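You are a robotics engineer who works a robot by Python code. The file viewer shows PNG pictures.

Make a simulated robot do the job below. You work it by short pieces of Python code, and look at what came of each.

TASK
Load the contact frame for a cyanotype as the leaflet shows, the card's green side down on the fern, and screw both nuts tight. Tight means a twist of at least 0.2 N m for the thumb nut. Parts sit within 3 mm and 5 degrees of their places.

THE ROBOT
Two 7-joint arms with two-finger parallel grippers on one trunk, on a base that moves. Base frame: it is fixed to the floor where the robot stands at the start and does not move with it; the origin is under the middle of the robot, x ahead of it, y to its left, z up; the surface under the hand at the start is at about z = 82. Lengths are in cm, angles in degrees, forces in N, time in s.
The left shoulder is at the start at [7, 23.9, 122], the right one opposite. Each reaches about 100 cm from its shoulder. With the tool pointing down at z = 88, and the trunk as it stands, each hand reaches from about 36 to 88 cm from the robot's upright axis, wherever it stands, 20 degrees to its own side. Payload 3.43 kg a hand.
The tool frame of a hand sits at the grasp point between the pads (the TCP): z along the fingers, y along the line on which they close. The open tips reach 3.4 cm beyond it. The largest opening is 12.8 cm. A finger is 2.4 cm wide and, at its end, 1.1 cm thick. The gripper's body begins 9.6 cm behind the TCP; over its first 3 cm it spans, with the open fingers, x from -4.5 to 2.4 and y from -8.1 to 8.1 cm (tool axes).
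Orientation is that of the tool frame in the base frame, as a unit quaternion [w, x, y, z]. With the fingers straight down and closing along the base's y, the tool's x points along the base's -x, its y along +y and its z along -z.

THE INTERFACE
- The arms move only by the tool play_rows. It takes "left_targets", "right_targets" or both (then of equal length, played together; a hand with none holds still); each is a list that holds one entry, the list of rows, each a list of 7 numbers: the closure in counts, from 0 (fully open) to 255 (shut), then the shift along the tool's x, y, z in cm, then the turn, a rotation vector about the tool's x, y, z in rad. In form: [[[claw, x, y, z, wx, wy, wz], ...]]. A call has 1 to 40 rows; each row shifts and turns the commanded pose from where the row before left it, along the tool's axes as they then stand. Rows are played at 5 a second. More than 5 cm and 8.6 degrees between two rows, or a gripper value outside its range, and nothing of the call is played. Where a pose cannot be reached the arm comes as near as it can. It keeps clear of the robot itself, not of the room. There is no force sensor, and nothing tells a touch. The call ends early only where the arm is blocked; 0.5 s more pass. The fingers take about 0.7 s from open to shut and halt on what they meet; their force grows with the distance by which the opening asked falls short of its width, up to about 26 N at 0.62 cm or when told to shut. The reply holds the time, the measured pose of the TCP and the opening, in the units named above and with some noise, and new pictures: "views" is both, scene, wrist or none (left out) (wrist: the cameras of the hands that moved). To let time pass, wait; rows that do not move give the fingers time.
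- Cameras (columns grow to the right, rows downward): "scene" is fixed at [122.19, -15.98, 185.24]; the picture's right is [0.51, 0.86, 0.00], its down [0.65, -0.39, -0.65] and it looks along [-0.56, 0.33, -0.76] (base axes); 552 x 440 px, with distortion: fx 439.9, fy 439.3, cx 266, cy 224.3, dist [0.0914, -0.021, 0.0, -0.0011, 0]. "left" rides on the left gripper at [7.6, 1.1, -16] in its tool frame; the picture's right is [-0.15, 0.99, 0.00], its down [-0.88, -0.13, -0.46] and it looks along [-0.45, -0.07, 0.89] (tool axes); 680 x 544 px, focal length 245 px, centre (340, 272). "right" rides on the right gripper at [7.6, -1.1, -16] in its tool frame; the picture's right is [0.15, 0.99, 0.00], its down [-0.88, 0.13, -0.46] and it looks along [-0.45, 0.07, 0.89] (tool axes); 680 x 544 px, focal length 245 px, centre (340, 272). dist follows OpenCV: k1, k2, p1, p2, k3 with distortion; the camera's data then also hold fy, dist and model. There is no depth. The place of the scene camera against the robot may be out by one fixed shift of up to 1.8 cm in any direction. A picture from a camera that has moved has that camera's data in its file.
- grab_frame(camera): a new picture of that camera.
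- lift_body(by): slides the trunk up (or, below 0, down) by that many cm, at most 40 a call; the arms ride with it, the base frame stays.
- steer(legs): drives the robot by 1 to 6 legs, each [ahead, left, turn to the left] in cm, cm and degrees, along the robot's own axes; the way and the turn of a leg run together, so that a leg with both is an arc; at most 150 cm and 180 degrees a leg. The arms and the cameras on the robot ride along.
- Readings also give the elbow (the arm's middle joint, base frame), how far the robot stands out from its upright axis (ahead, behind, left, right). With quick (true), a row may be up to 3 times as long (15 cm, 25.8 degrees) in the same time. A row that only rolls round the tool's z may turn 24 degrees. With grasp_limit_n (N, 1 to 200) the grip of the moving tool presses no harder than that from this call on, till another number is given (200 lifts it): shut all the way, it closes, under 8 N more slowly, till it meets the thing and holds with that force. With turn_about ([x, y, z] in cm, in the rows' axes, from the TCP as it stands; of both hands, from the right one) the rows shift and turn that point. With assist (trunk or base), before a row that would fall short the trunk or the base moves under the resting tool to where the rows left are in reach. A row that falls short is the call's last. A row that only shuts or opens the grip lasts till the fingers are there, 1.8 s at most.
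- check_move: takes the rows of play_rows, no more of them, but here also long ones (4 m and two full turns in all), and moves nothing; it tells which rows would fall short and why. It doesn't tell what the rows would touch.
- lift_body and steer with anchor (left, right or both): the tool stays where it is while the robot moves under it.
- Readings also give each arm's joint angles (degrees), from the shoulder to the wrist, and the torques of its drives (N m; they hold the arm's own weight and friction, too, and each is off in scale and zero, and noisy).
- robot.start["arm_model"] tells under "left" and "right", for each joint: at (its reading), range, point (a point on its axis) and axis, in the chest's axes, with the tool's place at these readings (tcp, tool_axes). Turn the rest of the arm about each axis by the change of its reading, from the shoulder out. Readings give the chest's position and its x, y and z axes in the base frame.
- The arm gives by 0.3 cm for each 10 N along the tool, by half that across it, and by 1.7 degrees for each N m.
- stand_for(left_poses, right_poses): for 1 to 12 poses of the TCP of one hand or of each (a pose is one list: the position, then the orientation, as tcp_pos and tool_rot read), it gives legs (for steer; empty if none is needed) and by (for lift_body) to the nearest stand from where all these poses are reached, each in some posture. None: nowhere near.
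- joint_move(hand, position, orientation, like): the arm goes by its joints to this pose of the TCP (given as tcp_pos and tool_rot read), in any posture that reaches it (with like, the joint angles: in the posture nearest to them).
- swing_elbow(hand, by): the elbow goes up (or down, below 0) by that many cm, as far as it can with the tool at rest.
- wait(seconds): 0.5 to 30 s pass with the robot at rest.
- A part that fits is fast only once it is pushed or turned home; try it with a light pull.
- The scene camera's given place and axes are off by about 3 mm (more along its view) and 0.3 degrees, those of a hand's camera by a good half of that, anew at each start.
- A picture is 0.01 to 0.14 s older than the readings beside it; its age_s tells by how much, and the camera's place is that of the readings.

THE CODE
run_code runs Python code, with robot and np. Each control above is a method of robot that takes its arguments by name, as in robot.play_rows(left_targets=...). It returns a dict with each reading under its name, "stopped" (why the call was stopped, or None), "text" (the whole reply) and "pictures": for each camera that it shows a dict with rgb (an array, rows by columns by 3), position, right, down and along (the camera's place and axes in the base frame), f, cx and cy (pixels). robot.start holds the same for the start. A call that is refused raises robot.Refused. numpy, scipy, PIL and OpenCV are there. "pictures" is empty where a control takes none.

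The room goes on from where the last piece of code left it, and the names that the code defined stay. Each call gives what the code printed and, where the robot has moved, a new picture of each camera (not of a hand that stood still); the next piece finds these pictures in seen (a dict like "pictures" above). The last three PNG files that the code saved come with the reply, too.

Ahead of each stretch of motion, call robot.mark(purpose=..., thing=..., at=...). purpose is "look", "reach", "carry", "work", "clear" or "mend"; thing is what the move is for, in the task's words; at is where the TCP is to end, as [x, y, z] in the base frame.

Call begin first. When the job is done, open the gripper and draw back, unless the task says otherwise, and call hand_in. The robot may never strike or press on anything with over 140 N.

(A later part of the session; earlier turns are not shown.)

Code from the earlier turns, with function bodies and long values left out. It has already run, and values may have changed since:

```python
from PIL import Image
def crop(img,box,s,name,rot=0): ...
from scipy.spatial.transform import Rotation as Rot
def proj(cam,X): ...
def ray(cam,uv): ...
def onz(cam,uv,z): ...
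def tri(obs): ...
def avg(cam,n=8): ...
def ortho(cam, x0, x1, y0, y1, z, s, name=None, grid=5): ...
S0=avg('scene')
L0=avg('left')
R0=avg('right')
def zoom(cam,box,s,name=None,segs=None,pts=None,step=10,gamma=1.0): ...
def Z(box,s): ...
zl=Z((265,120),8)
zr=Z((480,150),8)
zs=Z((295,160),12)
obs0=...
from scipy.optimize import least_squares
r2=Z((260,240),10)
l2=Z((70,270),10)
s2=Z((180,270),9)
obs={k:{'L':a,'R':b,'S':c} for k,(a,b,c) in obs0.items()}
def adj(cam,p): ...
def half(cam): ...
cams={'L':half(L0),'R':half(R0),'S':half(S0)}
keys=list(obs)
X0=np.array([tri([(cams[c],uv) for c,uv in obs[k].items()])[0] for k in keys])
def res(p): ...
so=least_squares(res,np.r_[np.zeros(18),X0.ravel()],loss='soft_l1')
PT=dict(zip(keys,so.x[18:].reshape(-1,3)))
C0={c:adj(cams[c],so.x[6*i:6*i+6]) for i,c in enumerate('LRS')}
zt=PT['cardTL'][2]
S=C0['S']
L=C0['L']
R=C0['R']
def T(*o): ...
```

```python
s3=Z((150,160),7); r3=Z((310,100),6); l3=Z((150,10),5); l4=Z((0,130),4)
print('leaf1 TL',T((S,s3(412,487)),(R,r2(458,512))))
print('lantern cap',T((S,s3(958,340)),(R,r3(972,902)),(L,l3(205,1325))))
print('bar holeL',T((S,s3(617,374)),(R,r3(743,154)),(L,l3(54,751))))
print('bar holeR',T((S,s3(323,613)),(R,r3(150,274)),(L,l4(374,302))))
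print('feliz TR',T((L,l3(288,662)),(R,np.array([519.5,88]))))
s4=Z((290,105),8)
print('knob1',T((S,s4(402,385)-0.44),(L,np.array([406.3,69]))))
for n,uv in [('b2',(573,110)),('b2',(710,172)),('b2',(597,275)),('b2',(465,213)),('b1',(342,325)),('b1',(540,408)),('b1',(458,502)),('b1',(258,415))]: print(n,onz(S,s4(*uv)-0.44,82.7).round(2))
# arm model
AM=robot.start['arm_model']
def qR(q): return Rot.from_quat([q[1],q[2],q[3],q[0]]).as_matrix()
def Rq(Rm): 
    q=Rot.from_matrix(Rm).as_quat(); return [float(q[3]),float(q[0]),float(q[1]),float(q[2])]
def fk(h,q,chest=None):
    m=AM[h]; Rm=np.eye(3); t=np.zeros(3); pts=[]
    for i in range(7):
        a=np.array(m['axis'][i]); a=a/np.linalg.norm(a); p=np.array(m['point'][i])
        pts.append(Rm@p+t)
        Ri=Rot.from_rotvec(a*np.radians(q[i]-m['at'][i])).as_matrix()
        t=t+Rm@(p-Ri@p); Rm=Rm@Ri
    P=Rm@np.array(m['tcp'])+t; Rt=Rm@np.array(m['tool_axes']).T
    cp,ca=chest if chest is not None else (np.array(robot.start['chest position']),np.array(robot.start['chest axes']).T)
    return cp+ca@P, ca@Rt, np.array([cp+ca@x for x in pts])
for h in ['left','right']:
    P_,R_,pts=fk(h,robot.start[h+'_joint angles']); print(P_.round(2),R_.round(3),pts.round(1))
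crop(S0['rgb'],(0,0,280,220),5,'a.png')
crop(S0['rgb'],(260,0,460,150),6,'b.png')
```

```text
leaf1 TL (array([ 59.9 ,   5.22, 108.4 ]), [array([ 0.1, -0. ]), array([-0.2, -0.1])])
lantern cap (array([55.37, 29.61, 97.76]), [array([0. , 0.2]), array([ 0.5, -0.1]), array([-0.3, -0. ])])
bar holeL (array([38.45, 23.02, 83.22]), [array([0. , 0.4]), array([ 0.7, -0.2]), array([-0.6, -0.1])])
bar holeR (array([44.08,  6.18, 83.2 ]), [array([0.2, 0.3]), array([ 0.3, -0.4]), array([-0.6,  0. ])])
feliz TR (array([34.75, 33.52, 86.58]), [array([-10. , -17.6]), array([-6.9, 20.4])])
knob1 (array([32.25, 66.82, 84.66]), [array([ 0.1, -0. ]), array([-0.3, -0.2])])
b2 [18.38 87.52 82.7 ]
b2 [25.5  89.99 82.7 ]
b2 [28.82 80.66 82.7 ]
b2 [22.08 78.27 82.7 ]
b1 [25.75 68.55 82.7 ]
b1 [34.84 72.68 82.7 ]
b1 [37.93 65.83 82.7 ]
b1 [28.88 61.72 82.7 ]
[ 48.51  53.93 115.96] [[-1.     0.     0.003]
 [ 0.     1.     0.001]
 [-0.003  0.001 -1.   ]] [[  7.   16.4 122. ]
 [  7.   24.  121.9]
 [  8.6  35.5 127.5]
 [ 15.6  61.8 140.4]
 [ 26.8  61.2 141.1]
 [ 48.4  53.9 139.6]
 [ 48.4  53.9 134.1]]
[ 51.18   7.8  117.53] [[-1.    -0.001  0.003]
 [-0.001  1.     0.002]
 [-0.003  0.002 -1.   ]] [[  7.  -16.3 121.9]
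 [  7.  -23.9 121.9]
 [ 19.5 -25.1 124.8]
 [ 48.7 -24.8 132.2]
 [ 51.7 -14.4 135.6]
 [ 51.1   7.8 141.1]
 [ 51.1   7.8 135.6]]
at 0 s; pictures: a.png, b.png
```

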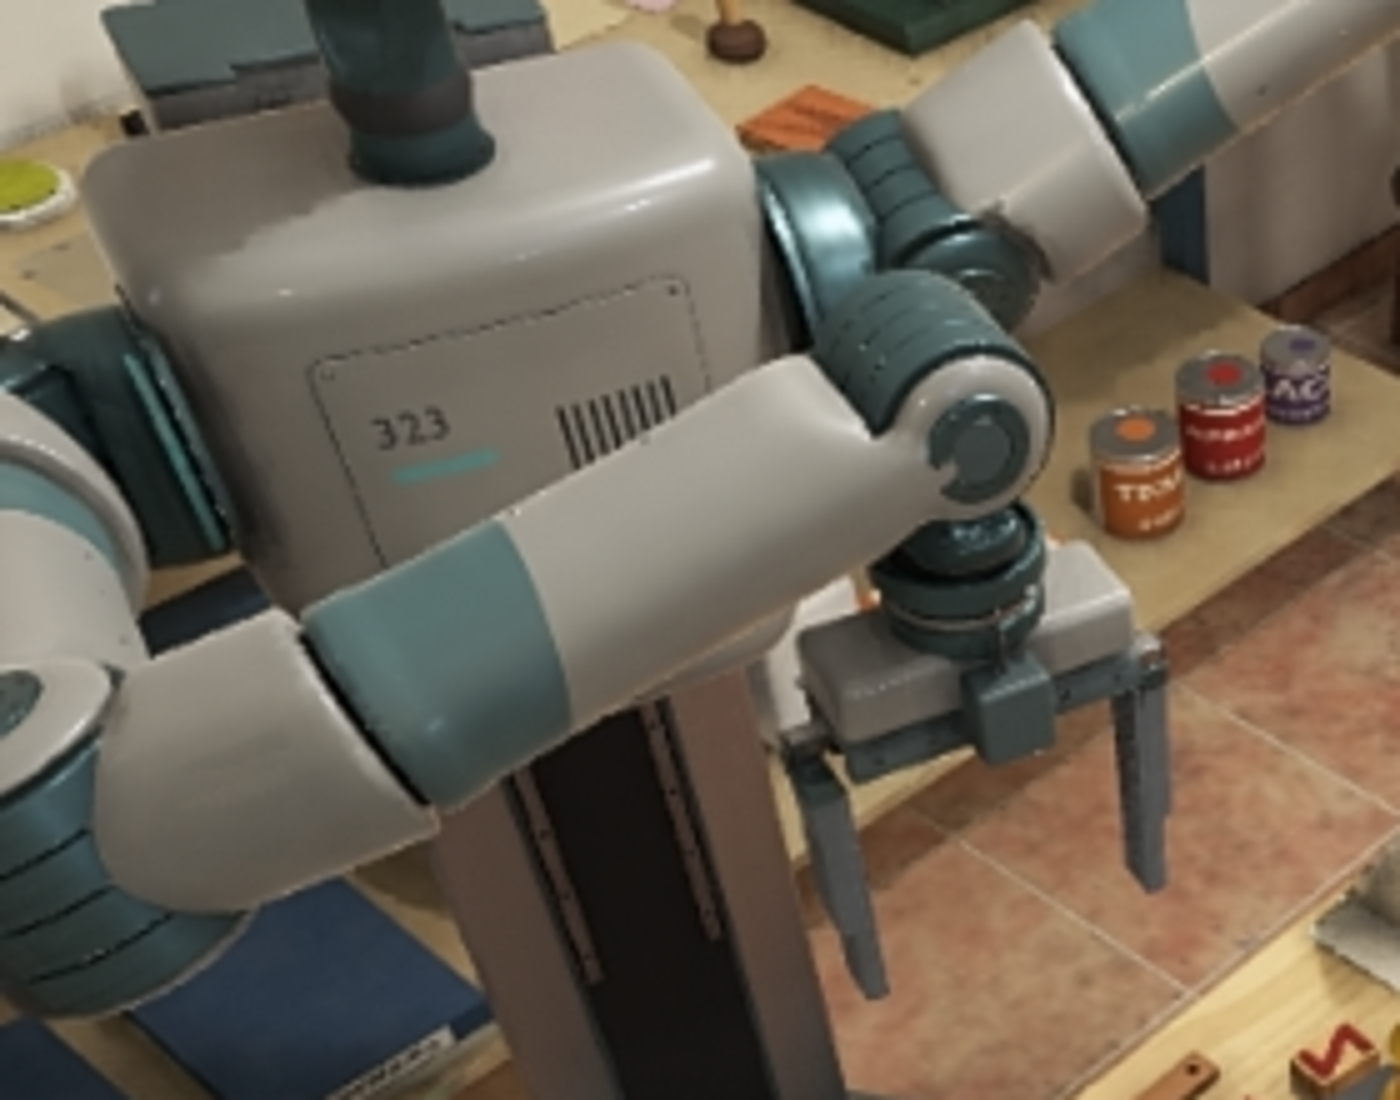

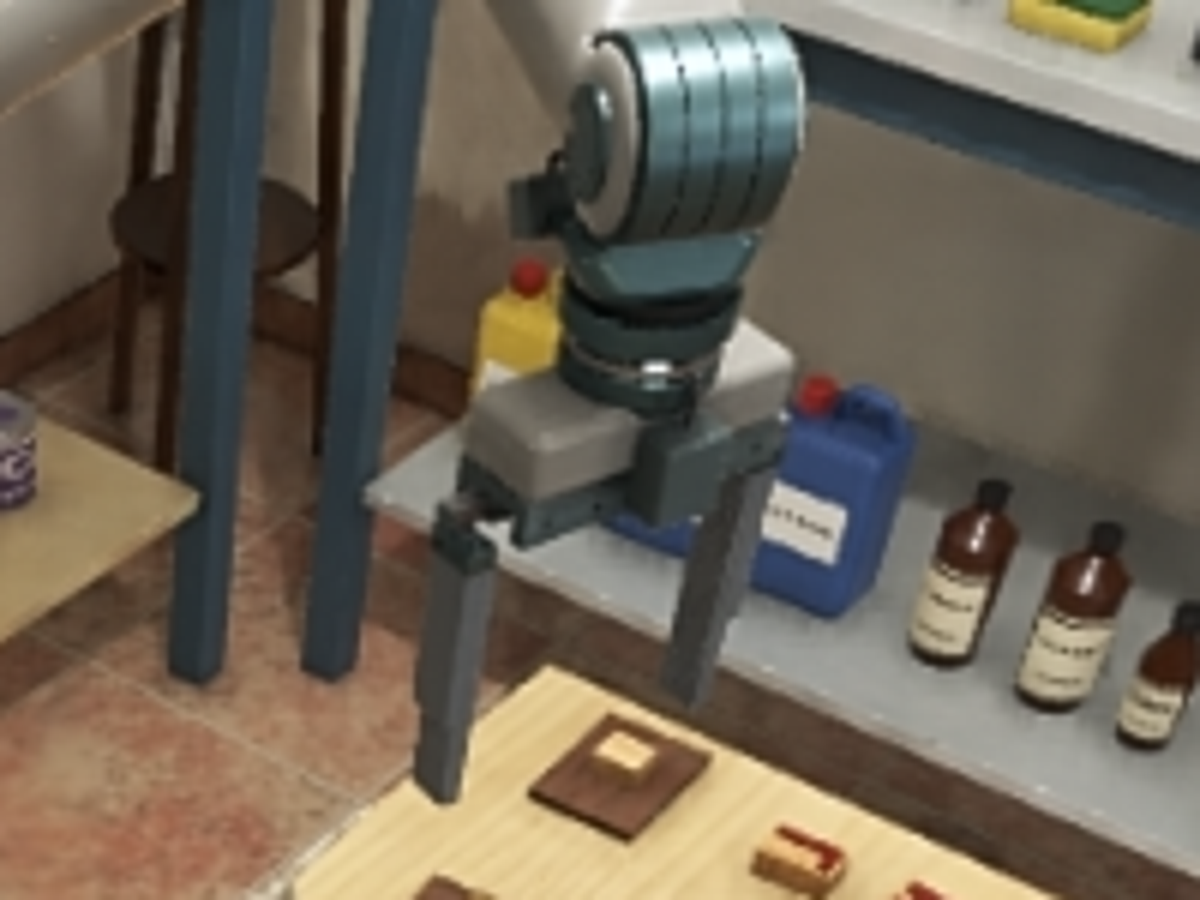

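```python
TH=np.radians(18.6)
A_=np.array([np.cos(TH),np.sin(TH),0]); L_=np.array([-np.sin(TH),np.cos(TH),0]); Z_=np.array([0,0,1.])
def W(a,l,z): return a*A_+l*L_+z*Z_
def AL(p): return np.array([p@A_,p@L_,p[2]])
def hd(d): d=np.radians(d); return np.array([np.cos(d),np.sin(d),0])
def yz(y,z):
    z=z/np.linalg.norm(z); y=y-z*(y@z); y=y/np.linalg.norm(y); return np.stack([np.cross(y,z),y,z],1)
def down(xhead): x=hd(xhead); return yz(np.cross(-Z_,x),-Z_)
def ik(h,P,Rm,q0,chest,w=0.002,mid=0.0):
    rg=np.array(AM[h]['range']); q0=np.array(q0,float); c=rg.mean(1); hw=(rg[:,1]-rg[:,0])/2
    def f(q):
        p,r,_=fk(h,q,chest)
        return np.r_[(p-P),30*Rot.from_matrix(r@Rm.T).as_rotvec(),w*(q-q0),mid*((q-c)/hw)**3]
    s=least_squares(f,np.clip(q0,rg[:,0]+.1,rg[:,1]-.1),bounds=(rg[:,0],rg[:,1]),max_nfev=60)
    return s.x,np.linalg.norm(s.fun[:6])
def interp(P0,R0_,P1,R1,n,via=None):
    rv=Rot.from_matrix(R0_.T@R1).as_rotvec()
    return [(P0+(P1-P0)*k/n,R0_@Rot.from_rotvec(rv*k/n).as_matrix()) for k in range(1,n+1)]
def track(h,q,poses,chest,n=8,show=True):
    P0,R0_,_=fk(h,q,chest)
    for name,P1,R1 in poses:
        worst=0
        for p,r in interp(P0,R0_,P1,R1,n):
            q,e=ik(h,p,r,q,chest,mid=0.02); worst=max(worst,e)
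        if show: print(h,name,q.round(0),'err',round(worst,2),'elbow',AL(fk(h,q,chest)[2][3]).round(0))
        P0,R0_=P1,R1
    return q
for nm,p in [('post',onz(S,np.array([292,113.]),0)),('post2',onz(S,np.array([315,112.]),0))]: print(nm,AL(p).round(0))
chest=(W(8.4,8,130),np.stack([A_,L_,Z_],1))
t=np.radians(15)
Rg=yz(A_,-Z_*np.cos(t)-L_*np.sin(t))
qs=robot.start['right_joint angles']
q=track('right',qs,[('above',W(74,-12,104),Rg),('glass',W(74,-13.5,93),Rg),('up',W(74,-13.5,104),Rg),
 ('hand n down',W(53,10,111),yz(Z_,hd(70))),('above',W(80,-12,104),Rg),('fern',W(80,-13.5,93),Rg),('card',W(68,-13.5,93),Rg),('up',W(68,-13.5,104),Rg),
 ('mid',W(62,0,111),yz(hd(-60)-0.5*Z_,-Z_+0.8*hd(120))),('hand n up',W(55,10,111),yz(-Z_,hd(80)))],chest)
q=track('left',robot.start['left_joint angles'],[('hand',W(57,16,114),down(160)),('frame',W(63.4,35.2,86.5),down(108.6)),('back2',W(49.3,72,86.5),down(160)),('frame',W(63.4,35.2,96.5),down(108.6)),('bar',W(43.8,.7,86),down(108.6)),('nutB',W(81.2,22.9,86),down(180)),('nutA',W(81.9,42.4,86),down(180))],chest)
```

```text
post [-47. 157.   0.]
post2 [-36. 168.   0.]
right above [ 92.  28. -98.  88. -96.  96. -30.] err 0.0 elbow [ 54. -33. 131.]
right glass [  84.   27. -103.   84. -102.   87.  -31.] err 0.0 elbow [ 54. -33. 125.]
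right up [  93.   29. -100.   88.  -95.   94.  -31.] err 0.0 elbow [ 54. -34. 132.]
right hand n down [  10.   25.  -40.  144. -164.   42.  -76.] err 1.43 elbow [ 24. -32.  91.]
right above [  73.   19.  -63.   72. -124.  115.  -48.] err 0.83 elbow [ 55. -28. 120.]
right fern [  68.   21.  -71.   68. -124.  103.  -48.] err 0.0 elbow [ 54. -28. 116.]
right card [  64.   31.  -74.   98. -119.  108.  -29.] err 0.0 elbow [ 50. -36. 114.]
right up [  76.   33.  -74.  102. -107.  114.  -25.] err 0.0 elbow [ 52. -37. 122.]
right mid [ 65.  38. -55. 110. -80.  82.  54.] err 0.0 elbow [ 48. -41. 117.]
right hand n up [  14.   27.  -35.  137. -137.   37.   86.] err 0.0 elbow [ 27. -34.  93.]
left hand [-66. 147.  73. 122. 106. -73.  46.] err 3.14 elbow [ 50.  52. 145.]
left frame [-66. 147.  22. 112.  93. -29. -25.] err 5.53 elbow [ 50.  54. 142.]
left back2 [-52. 114.  -5.  96. 109. -32. -33.] err 3.23 elbow [ 31.  71. 138.]
left frame [-63. 147.  30. 110. 102. -42. -30.] err 0.0 elbow [ 49.  54. 145.]
left bar [-66. 147.  43. 141.  73. -34.  16.] err 25.23 elbow [ 50.  53. 143.]
left nutB [-66. 147.  34. 101. 104. -32.  35.] err 23.0 elbow [ 50.  53. 143.]
left nutA [-66. 147.  20.  89. 122. -30.  10.] err 17.64 elbow [ 50.  54. 142.]
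at 0 s; pictures: none, as the robot has not moved
```

```python
def best(h,P,Rm,chest,q0,mid=0.3):
    q=np.array(q0,float)
    for m in [mid,mid/5]:
        q,e=ik(h,P,Rm,q,chest,w=0.0003,mid=m)
    return q,e
for zc in [122,130]:
  chest=(W(8.4,8,zc),np.stack([A_,L_,Z_],1))
  print('chest',zc)
  for nm,P_,R_ in [('hand',W(57,16,114),down(160)),('pre',W(52,26,122),down(160)),('frame',W(63.4,35.2,86.5),down(108.6)),('back2',W(49.3,72,86.5),down(160)),('bar',W(43.8,.7,86),down(108.6)),('nutB',W(81.2,22.9,86),down(180)),('nutA',W(81.9,42.4,86),down(180)),('studL',W(63.3,43.8,90),down(180)),('studR',W(63.5,26.3,90),down(180))]:
    q,e=best('left',P_,R_,chest,[70,40,90,90,90,-90,0]); print(nm,q.round(0),round(e,2),AL(fk('left',q,chest)[2][3]).round(0))
```

```text
chest 122
hand [116.  28. -97. 115. 113. -85.  45.] 0.0 [ 50.  49. 139.]
pre [126.  42. -95. 121. 123. -93.  39.] 0.0 [ 42.  58. 142.]
frame [ 79.  50. -95. 110.  79. -80. -29.] 0.0 [ 44.  62. 116.]
back2 [-23.  84.  10. 101.  82. -79. -29.] 0.0 [ 16.  74. 117.]
bar [  83.    3. -105.  121.   76.  -80.   30.] 0.0 [ 58.  31. 116.]
nutB [ 80.  21. -92.  66.  84. -81.  27.] 0.0 [ 55.  44. 115.]
nutA [ 78.  36. -88.  63.  84. -81.   8.] 0.0 [ 51.  54. 115.]
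studL [ 82.  60. -93. 108.  83. -82.  31.] 0.0 [ 39.  67. 119.]
studR [ 86.  40. -99. 110.  84. -81.  53.] 0.0 [ 50.  57. 119.]
chest 130
hand [108.  28. -99. 118. 103. -82.  49.] 0.0 [ 52.  49. 142.]
pre [118.  44. -97. 127. 114. -88.  43.] 0.0 [ 44.  59. 146.]
frame [ 68.  48. -91. 104.  71. -77. -31.] 0.0 [ 44.  61. 119.]
back2 [ 12.  84. -38.  96.  81. -65. -29.] 0.0 [ 19.  74. 125.]
bar [  71.    4. -107.  115.   65.  -82.   25.] 0.0 [ 55.  32. 115.]
nutB [ 71.  19. -87.  59.  76. -79.  23.] 0.0 [ 54.  42. 117.]
nutA [ 67.  32. -76.  56.  73. -80.   4.] 0.0 [ 50.  52. 116.]
studL [ 69.  58. -87. 104.  75. -79.  29.] 0.0 [ 39.  66. 121.]
studR [ 75.  39. -96. 106.  75. -79.  51.] 0.0 [ 49.  56. 121.]
at 0 s; pictures: none, as the robot has not moved
```

```python
robot.mark(purpose='reach',thing='glass',at=W(74,-13.5,93).round(1).tolist())
r=robot.lift_body(by=8)
r=robot.steer(legs=[[6,9,18.3]])
print(r['text'])
ST=r
```

```text
t: 3.9
left_tcp_pos: [33.79, 76.59, 123.82]
left_tool_rot: [-0.001, -0.159, 0.987, 0.0]
left_finger_gap: 12.8
left_joint angles: [-16.1, 116.6, 19.0, 101.3, 115.2, -86.1, 18.6]
left_joint torques: [11.64, 20.08, 7.32, -3.86, -0.12, 0.16, -0.06]
left_elbow: [-0.37, 73.35, 148.13]
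right_tcp_pos: [50.83, 33.57, 125.29]
right_tool_rot: [0.0, -0.159, 0.987, 0.0]
right_finger_gap: 12.78
right_joint angles: [102.6, 5.4, -75.8, 93.5, -76.2, 104.2, -88.6]
right_joint torques: [25.3, 0.6, 8.25, -1.69, -0.21, -0.02, -0.05]
right_elbow: [58.26, 1.81, 140.11]
trunk travel left (down, up): [-78.0, 16.0]
robot x, y, heading: [4.37, 9.97, 18.2]
stands out: [58.4, 29.9, 70.1, 31.3]
chest position: [4.71, 10.19, 129.91]
chest axes: [[0.9493, 0.3142, -0.0034], [-0.3142, 0.9494, -0.0014], [0.0027, 0.0024, 1.0]]
at 4 s; pictures: scene, right, left
```

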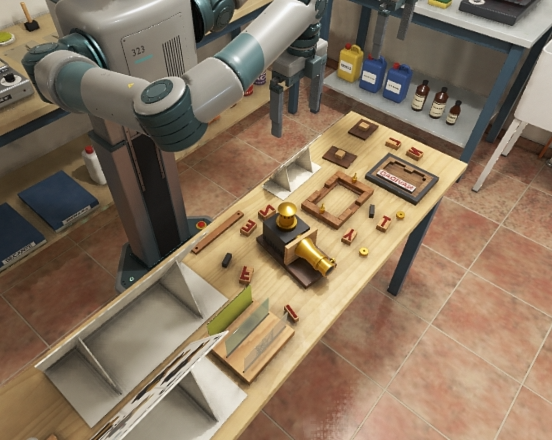

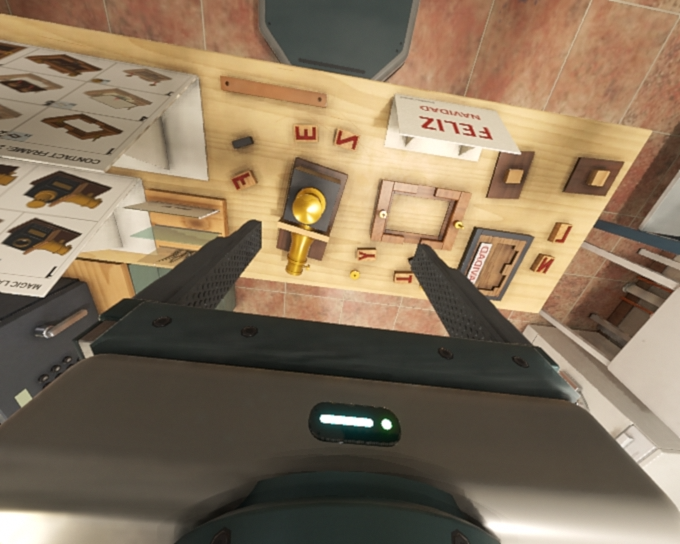

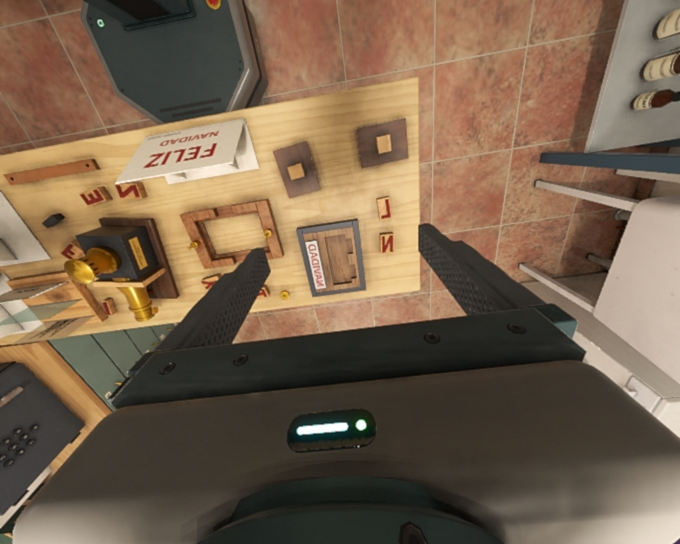

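```python
L1=avg('left');R1=avg('right');S1=avg('scene')
ps=[robot.grab_frame(camera='right')['pictures']['right'] for i in range(6)]
print(np.array([p['position'] for p in ps])); print(np.array([p['along'] for p in ps]))
print([float(np.abs(ps[0]['rgb'].astype(int)-p['rgb']).mean()) for p in ps])
CMD={h:(np.array(ST[h+'_tcp_pos'],float),qR(ST[h+'_tool_rot'])) for h in ['left','right']}
GR={'left':0,'right':0}
def claw(gap): return float(np.clip(255*(1-gap/12.8),0,255))
from scipy.interpolate import PchipInterpolator
from scipy.spatial.transform import RotationSpline
def path(h,wps,v=3.5,w=7.5,n=None,ease=True,start=None):
    """wps: list of (P,R,claw or None). returns list of (P,R,claw); smooth curve through the waypoints"""
    P0,R0_=start if start else CMD[h]
    Ps=[P0]+[np.array(x[0],float) for x in wps]; Rs=[R0_]+[x[1] for x in wps]
    G=[GR[h]]
    for x in wps: G.append(G[-1] if len(x)<3 or x[2] is None else x[2])
    s=[0]
    for i in range(1,len(Ps)):
        s.append(s[-1]+max(np.linalg.norm(Ps[i]-Ps[i-1])/v,np.degrees(Rot.from_matrix(Rs[i-1].T@Rs[i]).magnitude())/w,0.3))
    s=np.array(s); fp=PchipInterpolator(s,np.array([AL(p) for p in Ps])) 
    def at(u):
        i=min(np.searchsorted(s,u,side='right')-1,len(s)-2); f=(u-s[i])/(s[i+1]-s[i])
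        rv=Rot.from_matrix(Rs[i].T@Rs[i+1]).as_rotvec()
        return W(*fp(u)),Rs[i]@Rot.from_rotvec(rv*f).as_matrix(),G[i]+(G[i+1]-G[i])*f
    N=n or int(np.ceil(s[-1]))+(1 if ease else 0)
    while True:
        wt=np.ones(N)
        if ease and N>=3: wt[0]=0.55; wt[-1]=0.45
        us=np.cumsum(wt)/wt.sum()*s[-1]
        out=[at(min(u,s[-1])) for u in us]
        rows=torows(h,out,(P0,R0_))
        a=np.array(rows)
        if np.linalg.norm(a[:,1:4],axis=1).max()<=4.9 and np.degrees(np.linalg.norm(a[:,4:],axis=1)).max()<=8.5: return out
        N+=1
def torows(h,poses,start=None):
    P,Rm=start if start else CMD[h]; rows=[]
    for p,r,g in poses:
        rows.append([float(round(g)),*map(float,Rm.T@(p-P)),*map(float,Rot.from_matrix(Rm.T@r).as_rotvec())]); P,Rm=p,r
    return rows
def pad(p,n): return p+[p[-1]]*(n-len(p))
def kw(left,right):
    n=max(len(left or []),len(right or [])); k={}
    if left: k['left_targets']=[torows('left',pad(left,n))]
    if right: k['right_targets']=[torows('right',pad(right,n))]
    return k
def check(left=None,right=None):
    r=robot.check_move(**kw(left,right)); print(r['text']); return r
def report(r,hs=('left','right')):
    print('t',r['t'],'stopped',r['stopped'],'chest z',r['chest position'][2])
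    for h in hs:
        p=np.array(r[h+'_tcp_pos']); e=np.degrees(Rot.from_matrix(qR(r[h+'_tool_rot'])@CMD[h][1].T).as_rotvec())
        print(h,'AL',AL(p).round(2),'err',AL(p-CMD[h][0]).round(2),AL(e).round(2),'gap',r[h+'_finger_gap'],'q',r[h+'_joint angles'],'elbow',AL(np.array(r[h+'_elbow'])).round(0),'\n   tq',r[h+'_joint torques'])
def play(left=None,right=None,quiet=False,**k):
    global ST
    r=robot.play_rows(**kw(left,right),**k); ST=r
    for h,p in (('left',left),('right',right)):
        if p: CMD[h]=(p[-1][0],p[-1][1]); GR[h]=round(p[-1][2])
    if r['stopped'] or 'short' in r['text']: print('!!',r['text'])
    if not quiet: report(r,[h for h,p in (('left',left),('right',right)) if p])
    return r
print(AL(CMD['right'][0]),AL(CMD['left'][0]),AL(np.array(ST['chest position'])))
t=np.radians(15); Rg=yz(A_,-Z_*np.cos(t)-L_*np.sin(t))
pr=path('right',[(W(72,-4,110),Rg@Rot.from_rotvec([0,0,-0.3]).as_matrix(),claw(5)),(W(74,-11,101),Rg,claw(3.5))])
print(len(pr)); rr=check(right=pr); print({k:v for k,v in rr.items() if k!='text'})
zoom(R1,(0,30,240,200),6,'a.png',step=0)
Image.open('a.png').rotate(180).save('a.png')
```

```text
[[ 43.95  30.19 141.38]
 [ 43.95  30.19 141.38]
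 [ 43.95  30.19 141.38]
 [ 43.95  30.19 141.38]
 [ 43.95  30.19 141.38]
 [ 43.95  30.19 141.38]]
[[ 0.4046  0.204  -0.8914]
 [ 0.4046  0.204  -0.8914]
 [ 0.4046  0.204  -0.8914]
 [ 0.4046  0.204  -0.8914]
 [ 0.4046  0.204  -0.8914]
 [ 0.4046  0.204  -0.8914]]
[0.0, 7.541632425028835, 7.760301326412918, 10.318310265282584, 1.9985149942329874, 5.137773032006921]
[ 58.88253229  15.60388383 125.29      ] [ 56.45418807  61.81194746 123.82      ] [  7.71418457   8.15546175 129.91      ]
15
every row is in reach
{'stopped': None, 'every row is in reach': '', 'pictures': {}}
at 4 s; pictures: scene, a.png
```

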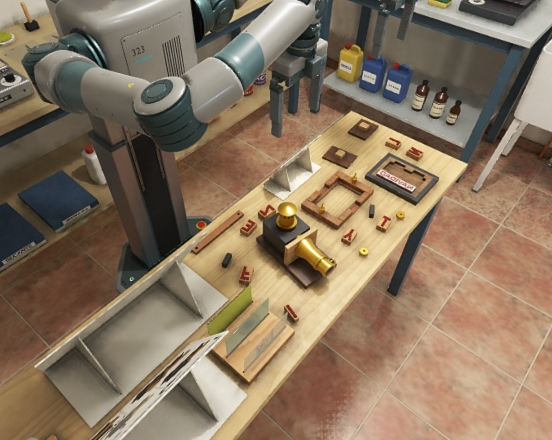

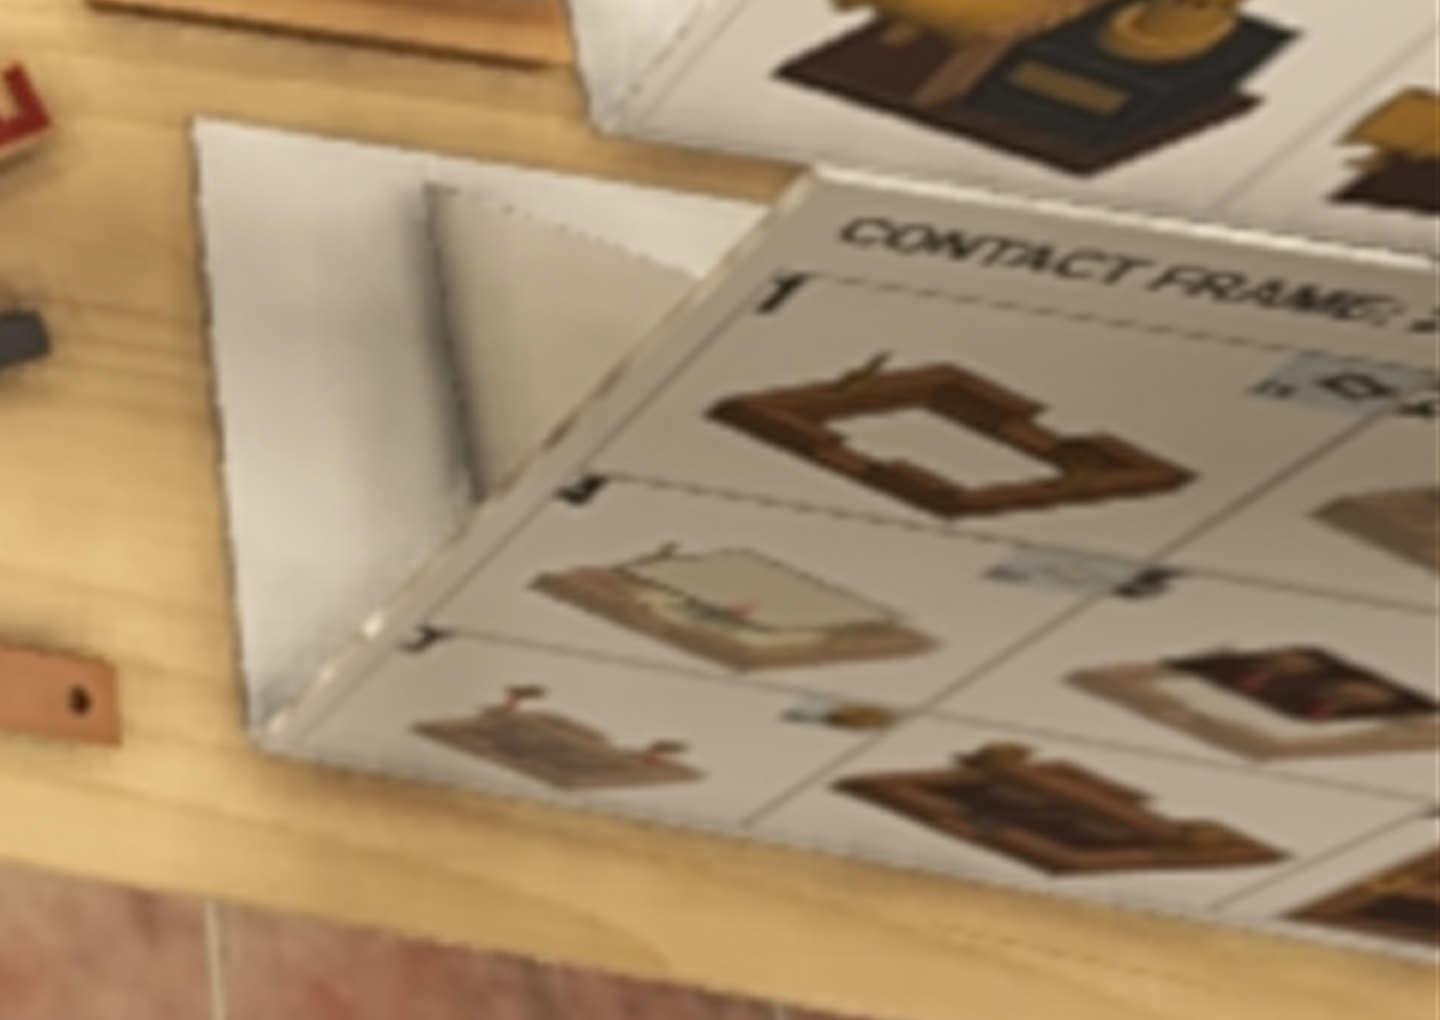

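```python
def camrel(cam,P,Rm):
    return {'p':Rm.T@(cam['position']-P),'R':Rm.T@np.stack([cam['right'],cam['down'],cam['along']],1)}
st=robot.start
CR={h:camrel(st['pictures'][h],np.array(st[h+'_tcp_pos']),qR(st[h+'_tool_rot'])) for h in ['left','right']}
print(CR)
def fakecam(h,P,Rm):
    M=Rm@CR[h]['R']; return {'position':P+Rm@CR[h]['p'],'right':M[:,0],'down':M[:,1],'along':M[:,2],'f':244.6,'cx':339.5,'cy':271.5}
Rmid=interp(CMD['right'][0],CMD['right'][1],W(74,-11,101),Rg,10)[3][1]
Pm=W(62,2,119)
c=fakecam('right',Pm,Rmid); print(AL(c['position']),[proj(c,W(57.5,l,107)).round(0) for l in (-15,-25,-35,-45)])
r=play(right=path('right',[(Pm,Rmid,claw(8))]))
R2=avg('right')
Image.fromarray(R2['rgb']).resize((1360,1088),Image.LANCZOS).rotate(180).save('a.png')
```

```text
{'left': {'p': array([  7.61176481,   1.13      , -15.87480824]), 'R': array([[-1.44499311e-01, -8.80288639e-01, -4.51780498e-01],
       [ 9.89500000e-01, -1.28800000e-01, -6.56000000e-02],
       [-4.88999311e-04, -4.56561489e-01,  8.89798220e-01]])}, 'right': {'p': array([  7.58184487,  -1.04      , -15.91486816]), 'R': array([[ 1.45601509e-01, -8.80589838e-01, -4.50980900e-01],
       [ 9.89300000e-01,  1.29300000e-01,  6.69000000e-02],
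       [-6.08798491e-04, -4.55962090e-01,  8.89999819e-01]])}}
[ 54.44896052   7.19520957 134.0943897 ] [array([209., 239.]), array([157., 268.]), array([113., 292.]), array([ 76., 313.])]
t 6.2 stopped None chest z 129.7
right AL [ 61.9    1.73 119.17] err [-0.1  -0.27  0.17] [-0.1   0.23  0.1 ] gap 7.98 q [106.7, 21.6, -91.3, 105.7, -77.4, 95.9, -60.7] elbow [ 53. -29. 142.] 
   tq [24.67, 0.91, 9.07, -1.85, -0.08, 0.04, 0.0]
at 6 s; pictures: scene, right, a.png
```

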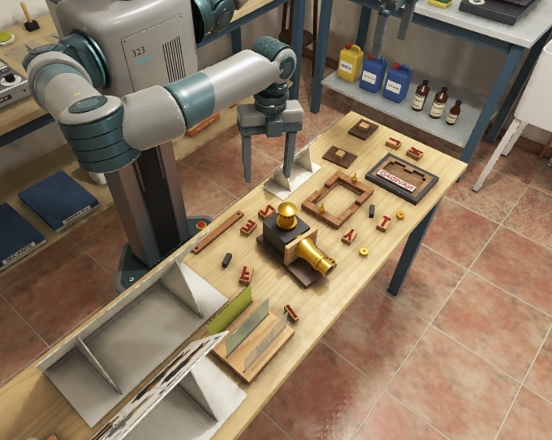

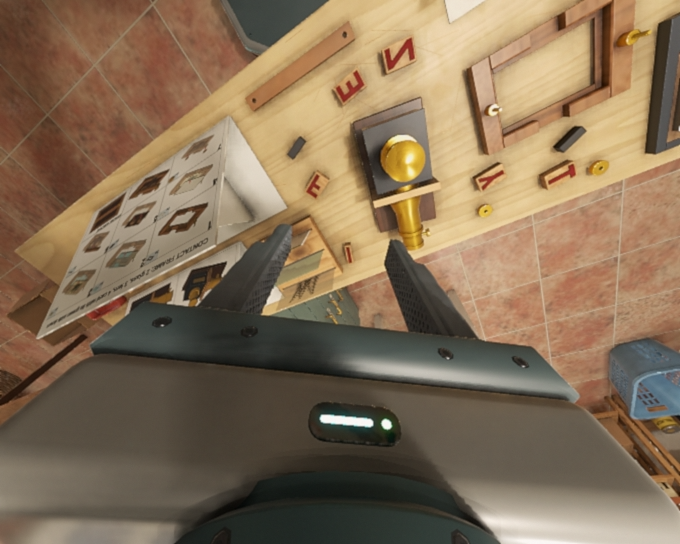

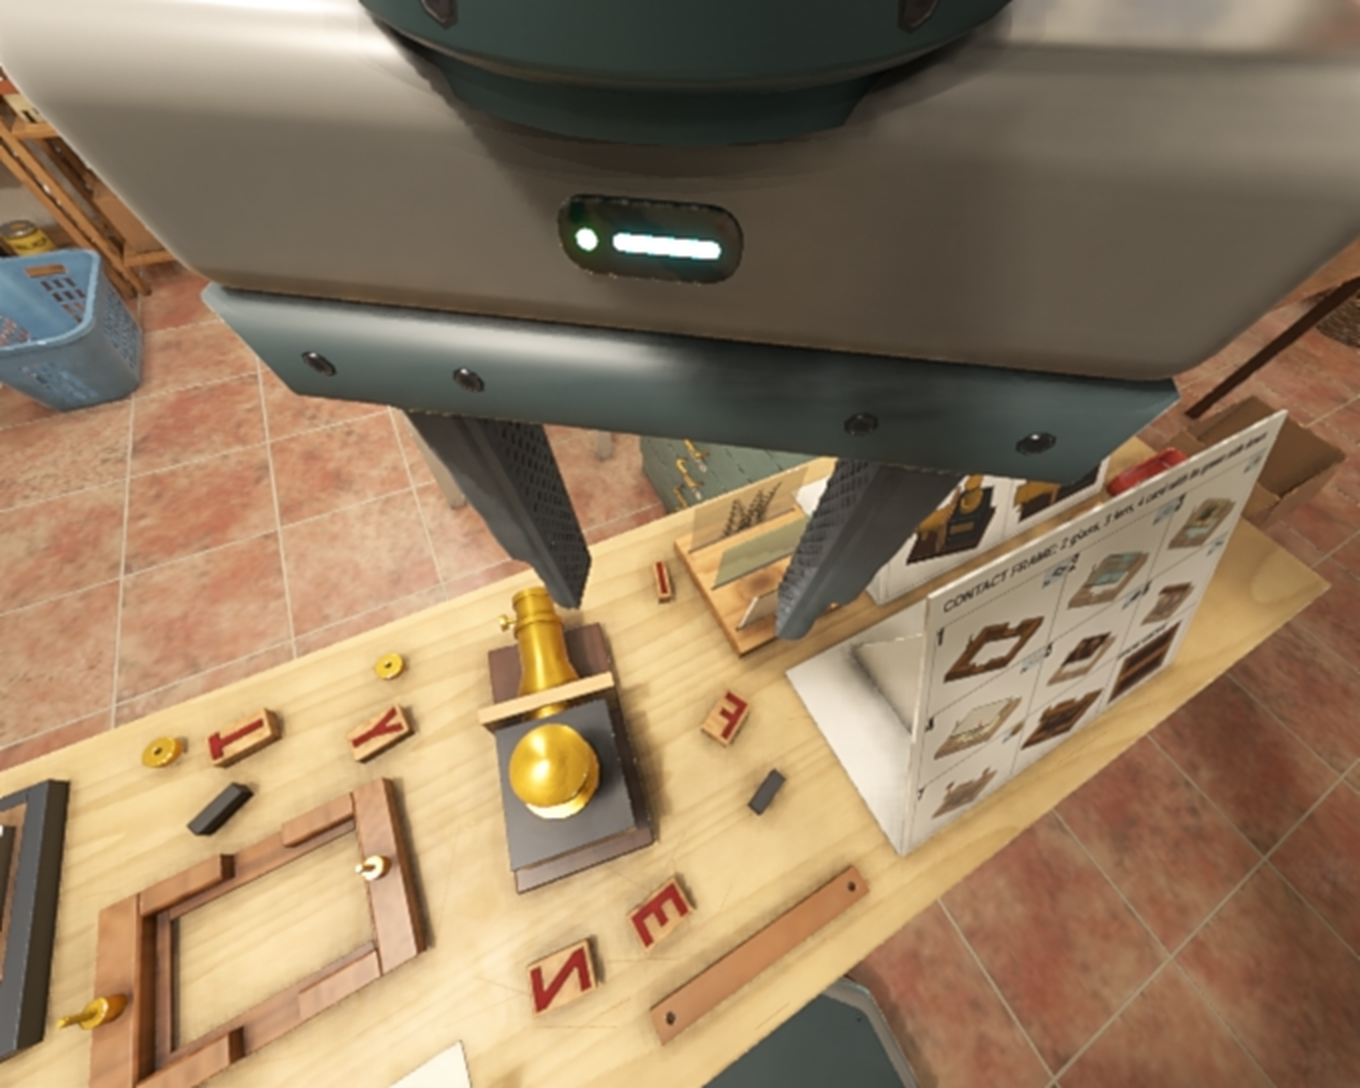

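```python
p=path('right',[(W(72,-7,108),interp(CMD['right'][0],CMD['right'][1],Pm,Rg,10)[8][1],claw(4.5)),(W(74.05,-11.9,99.5),Rg,claw(3.5))])
check(right=p)
r=play(right=p)
R3=avg('right')
sg=[(W(74.05,-11.4,92.4),W(74.05,-26.4,92.4)),(W(74.05,-11.4,92.4),W(74.05,-11.4,84.3)),(W(68.1,-11.5,92.4),W(68.1,-26.3,92.4)),(W(68.1,-11.5,92.4),W(68.1,-11.5,84.3)),(W(80,-11.5,92.4),W(80,-26.4,92.4)),(W(80,-11.5,92.4),W(80,-11.5,84.3))]
zoom(half(R3),(210,120,470,350),5,'a.png',segs=sg)
zoom(half(R3),(210,120,470,350),5,'b.png')
```

```text
every row is in reach
t 9.1 stopped None chest z 129.68
right AL [ 73.94 -12.01  99.65] err [-0.11 -0.11  0.15] [ 0.11  0.04 -0.06] gap 3.51 q [93.1, 26.2, -106.3, 86.5, -93.9, 88.0, -29.8] elbow [ 54. -33. 131.] 
   tq [27.82, 0.5, 8.41, -0.03, -0.3, 0.3, -0.02]
at 9 s; pictures: scene, right, a.png, b.png
```

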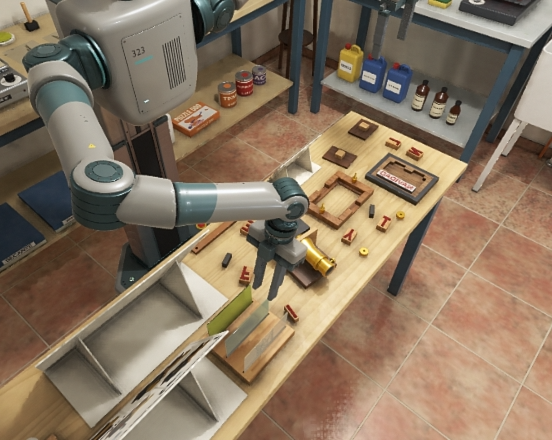

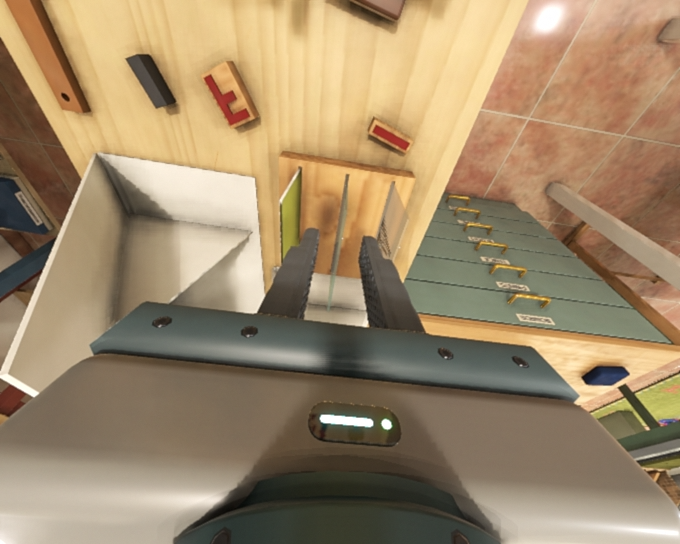

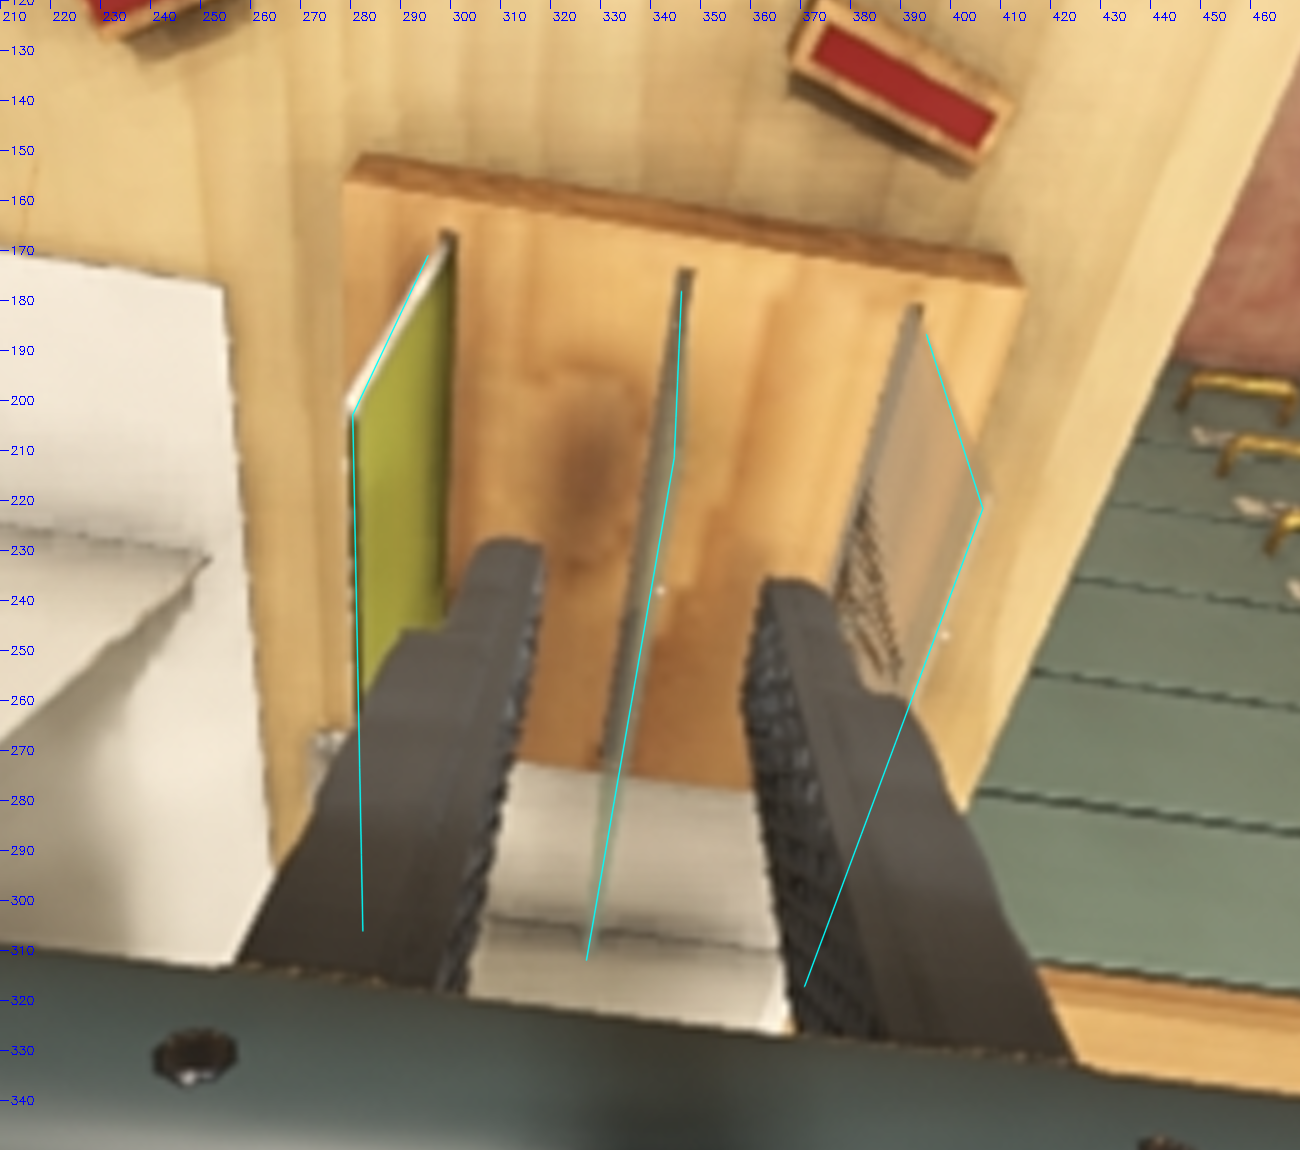

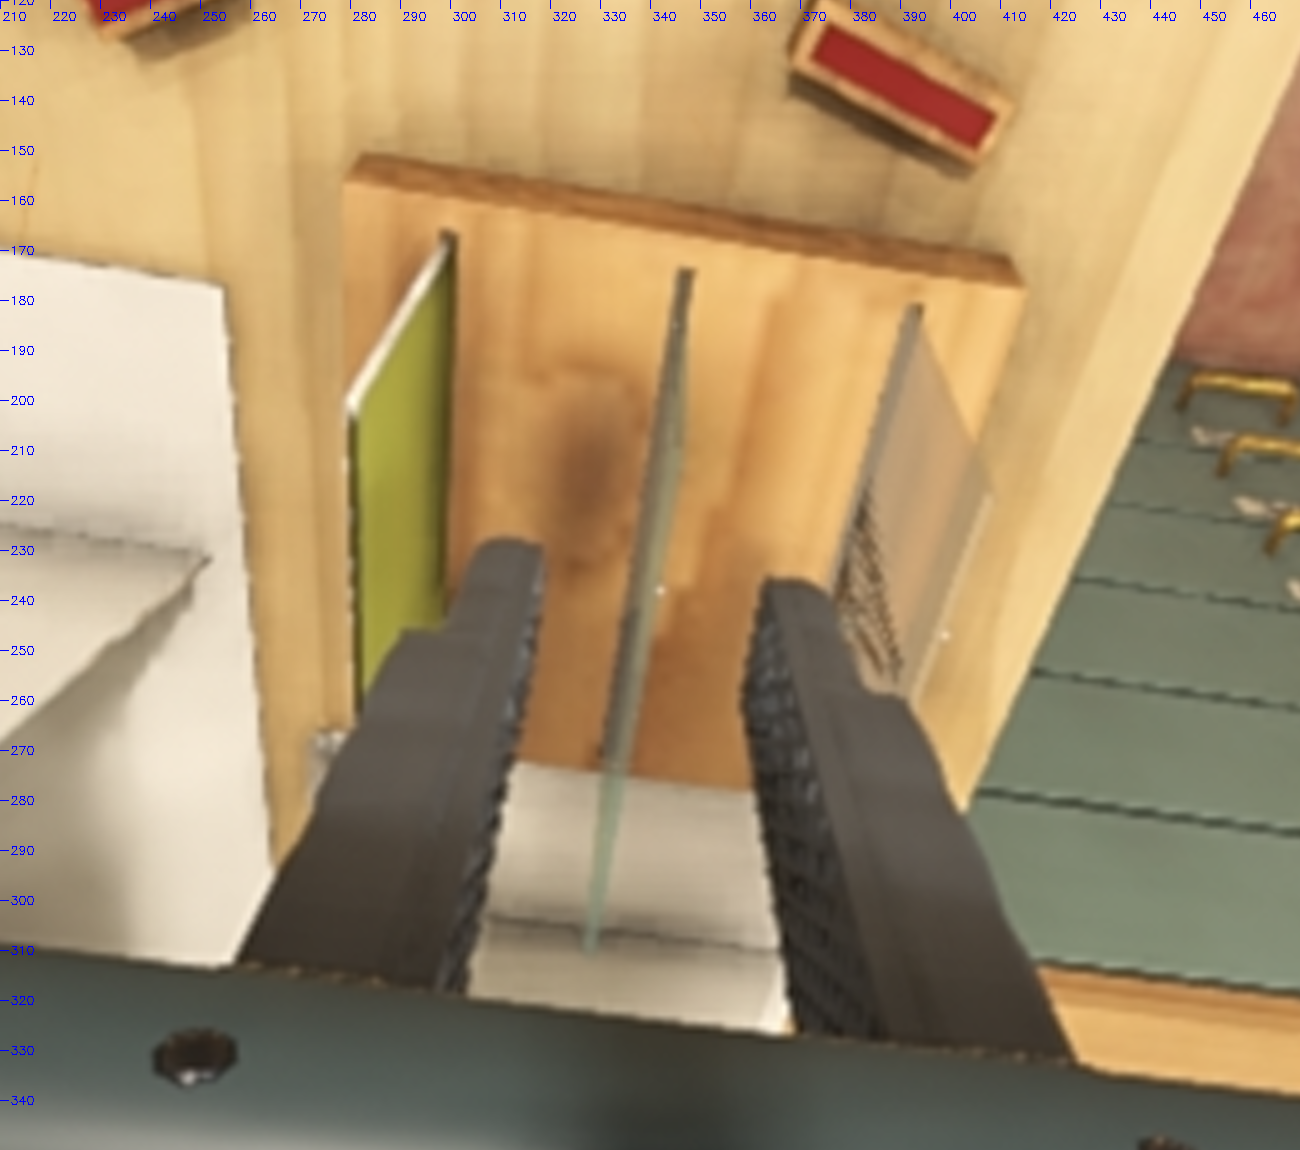

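```python
c=half(R3); z5=Z((210,120),5)
Pm_,Rm_=np.array(ST['right_tcp_pos']),qR(ST['right_tool_rot'])
for y in (-1.755,1.755):
    for x in (1.2,-1.2): print((x,y),((proj(c,Pm_+Rm_@np.array([x,y,3.4]))-[210,120])*5).round(0))
for n,uv,z in [('gTL',(680,450),92.4),('gTR',(590,950),92.4),('gSL',(686,270),84.3),('gSR',(606,752),84.3),('cTL',(350,410),92.4),('cT',(358,690),92.4),('cSL',(449,232),84.3),('fTL',(992,492),92.4),('fT',(915,700),92.4),('fSL',(916,305),84.3)]:
    print(n,AL(onz(c,z5(*uv),z)).round(2))
for n,uv,o in [('cardTL',(350,410),obs['cardTL']),('glassTR',(590,950),obs['glassTR']),('glassSlotL',(686,270),obs['glassSlotL'])]:
    X,e=tri([(C0[k],v) for k,v in o.items()]+[(c,z5(*uv))]); print(n,AL(X).round(2),e)
```

```text
(1.2, -1.755) [554. 566.]
(-1.2, -1.755) [538. 697.]
(1.2, 1.755) [763. 596.]
(-1.2, 1.755) [737. 724.]
gTL [ 74.14 -11.24  92.4 ]
gTR [ 74.11 -25.96  92.4 ]
gSL [ 74.09 -10.91  84.3 ]
gSR [ 74.05 -26.14  84.3 ]
cTL [ 68.06 -11.42  92.4 ]
cT [ 68.11 -18.06  92.4 ]
cSL [ 68.57 -10.9   84.3 ]
fTL [ 80.07 -11.14  92.4 ]
fT [ 80.09 -16.25  92.4 ]
fSL [ 79.57 -10.87  84.3 ]
cardTL [ 68.09 -11.49  92.39] [array([0.2, 0.3]), array([ 0.4, -0.4]), array([-0.4, -0.2]), array([0.3, 0.7])]
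glassTR [ 74.07 -26.42  92.23] [array([ 0.6, -0.5]), array([0.3, 0.1]), array([-0.6,  1.1])]
glassSlotL [ 74.04 -11.05  84.25] [array([ 0.3, -0.2]), array([0.3, 0.1]), array([-0.6,  1. ])]
at 9 s; pictures: none, as the robot has not moved
```

```python
Pg=W(74.28,-13.75,92.7)
p=path('right',[(Pg,Rg,claw(2.2))],v=2.5)
p+=[(Pg,Rg,255)]
r=play(right=p)
```

```text
t 10.8 stopped None chest z 129.81
right AL [ 74.17 -13.89  92.83] err [-0.11 -0.14  0.13] [-0.19  0.29  0.17] gap 0.21 q [87.5, 26.5, -108.2, 83.2, -98.1, 83.3, -31.4] elbow [ 54. -33. 127.] 
   tq [28.27, 0.44, 8.84, 0.32, -0.31, 0.14, -0.04]
at 11 s; pictures: scene, right
```

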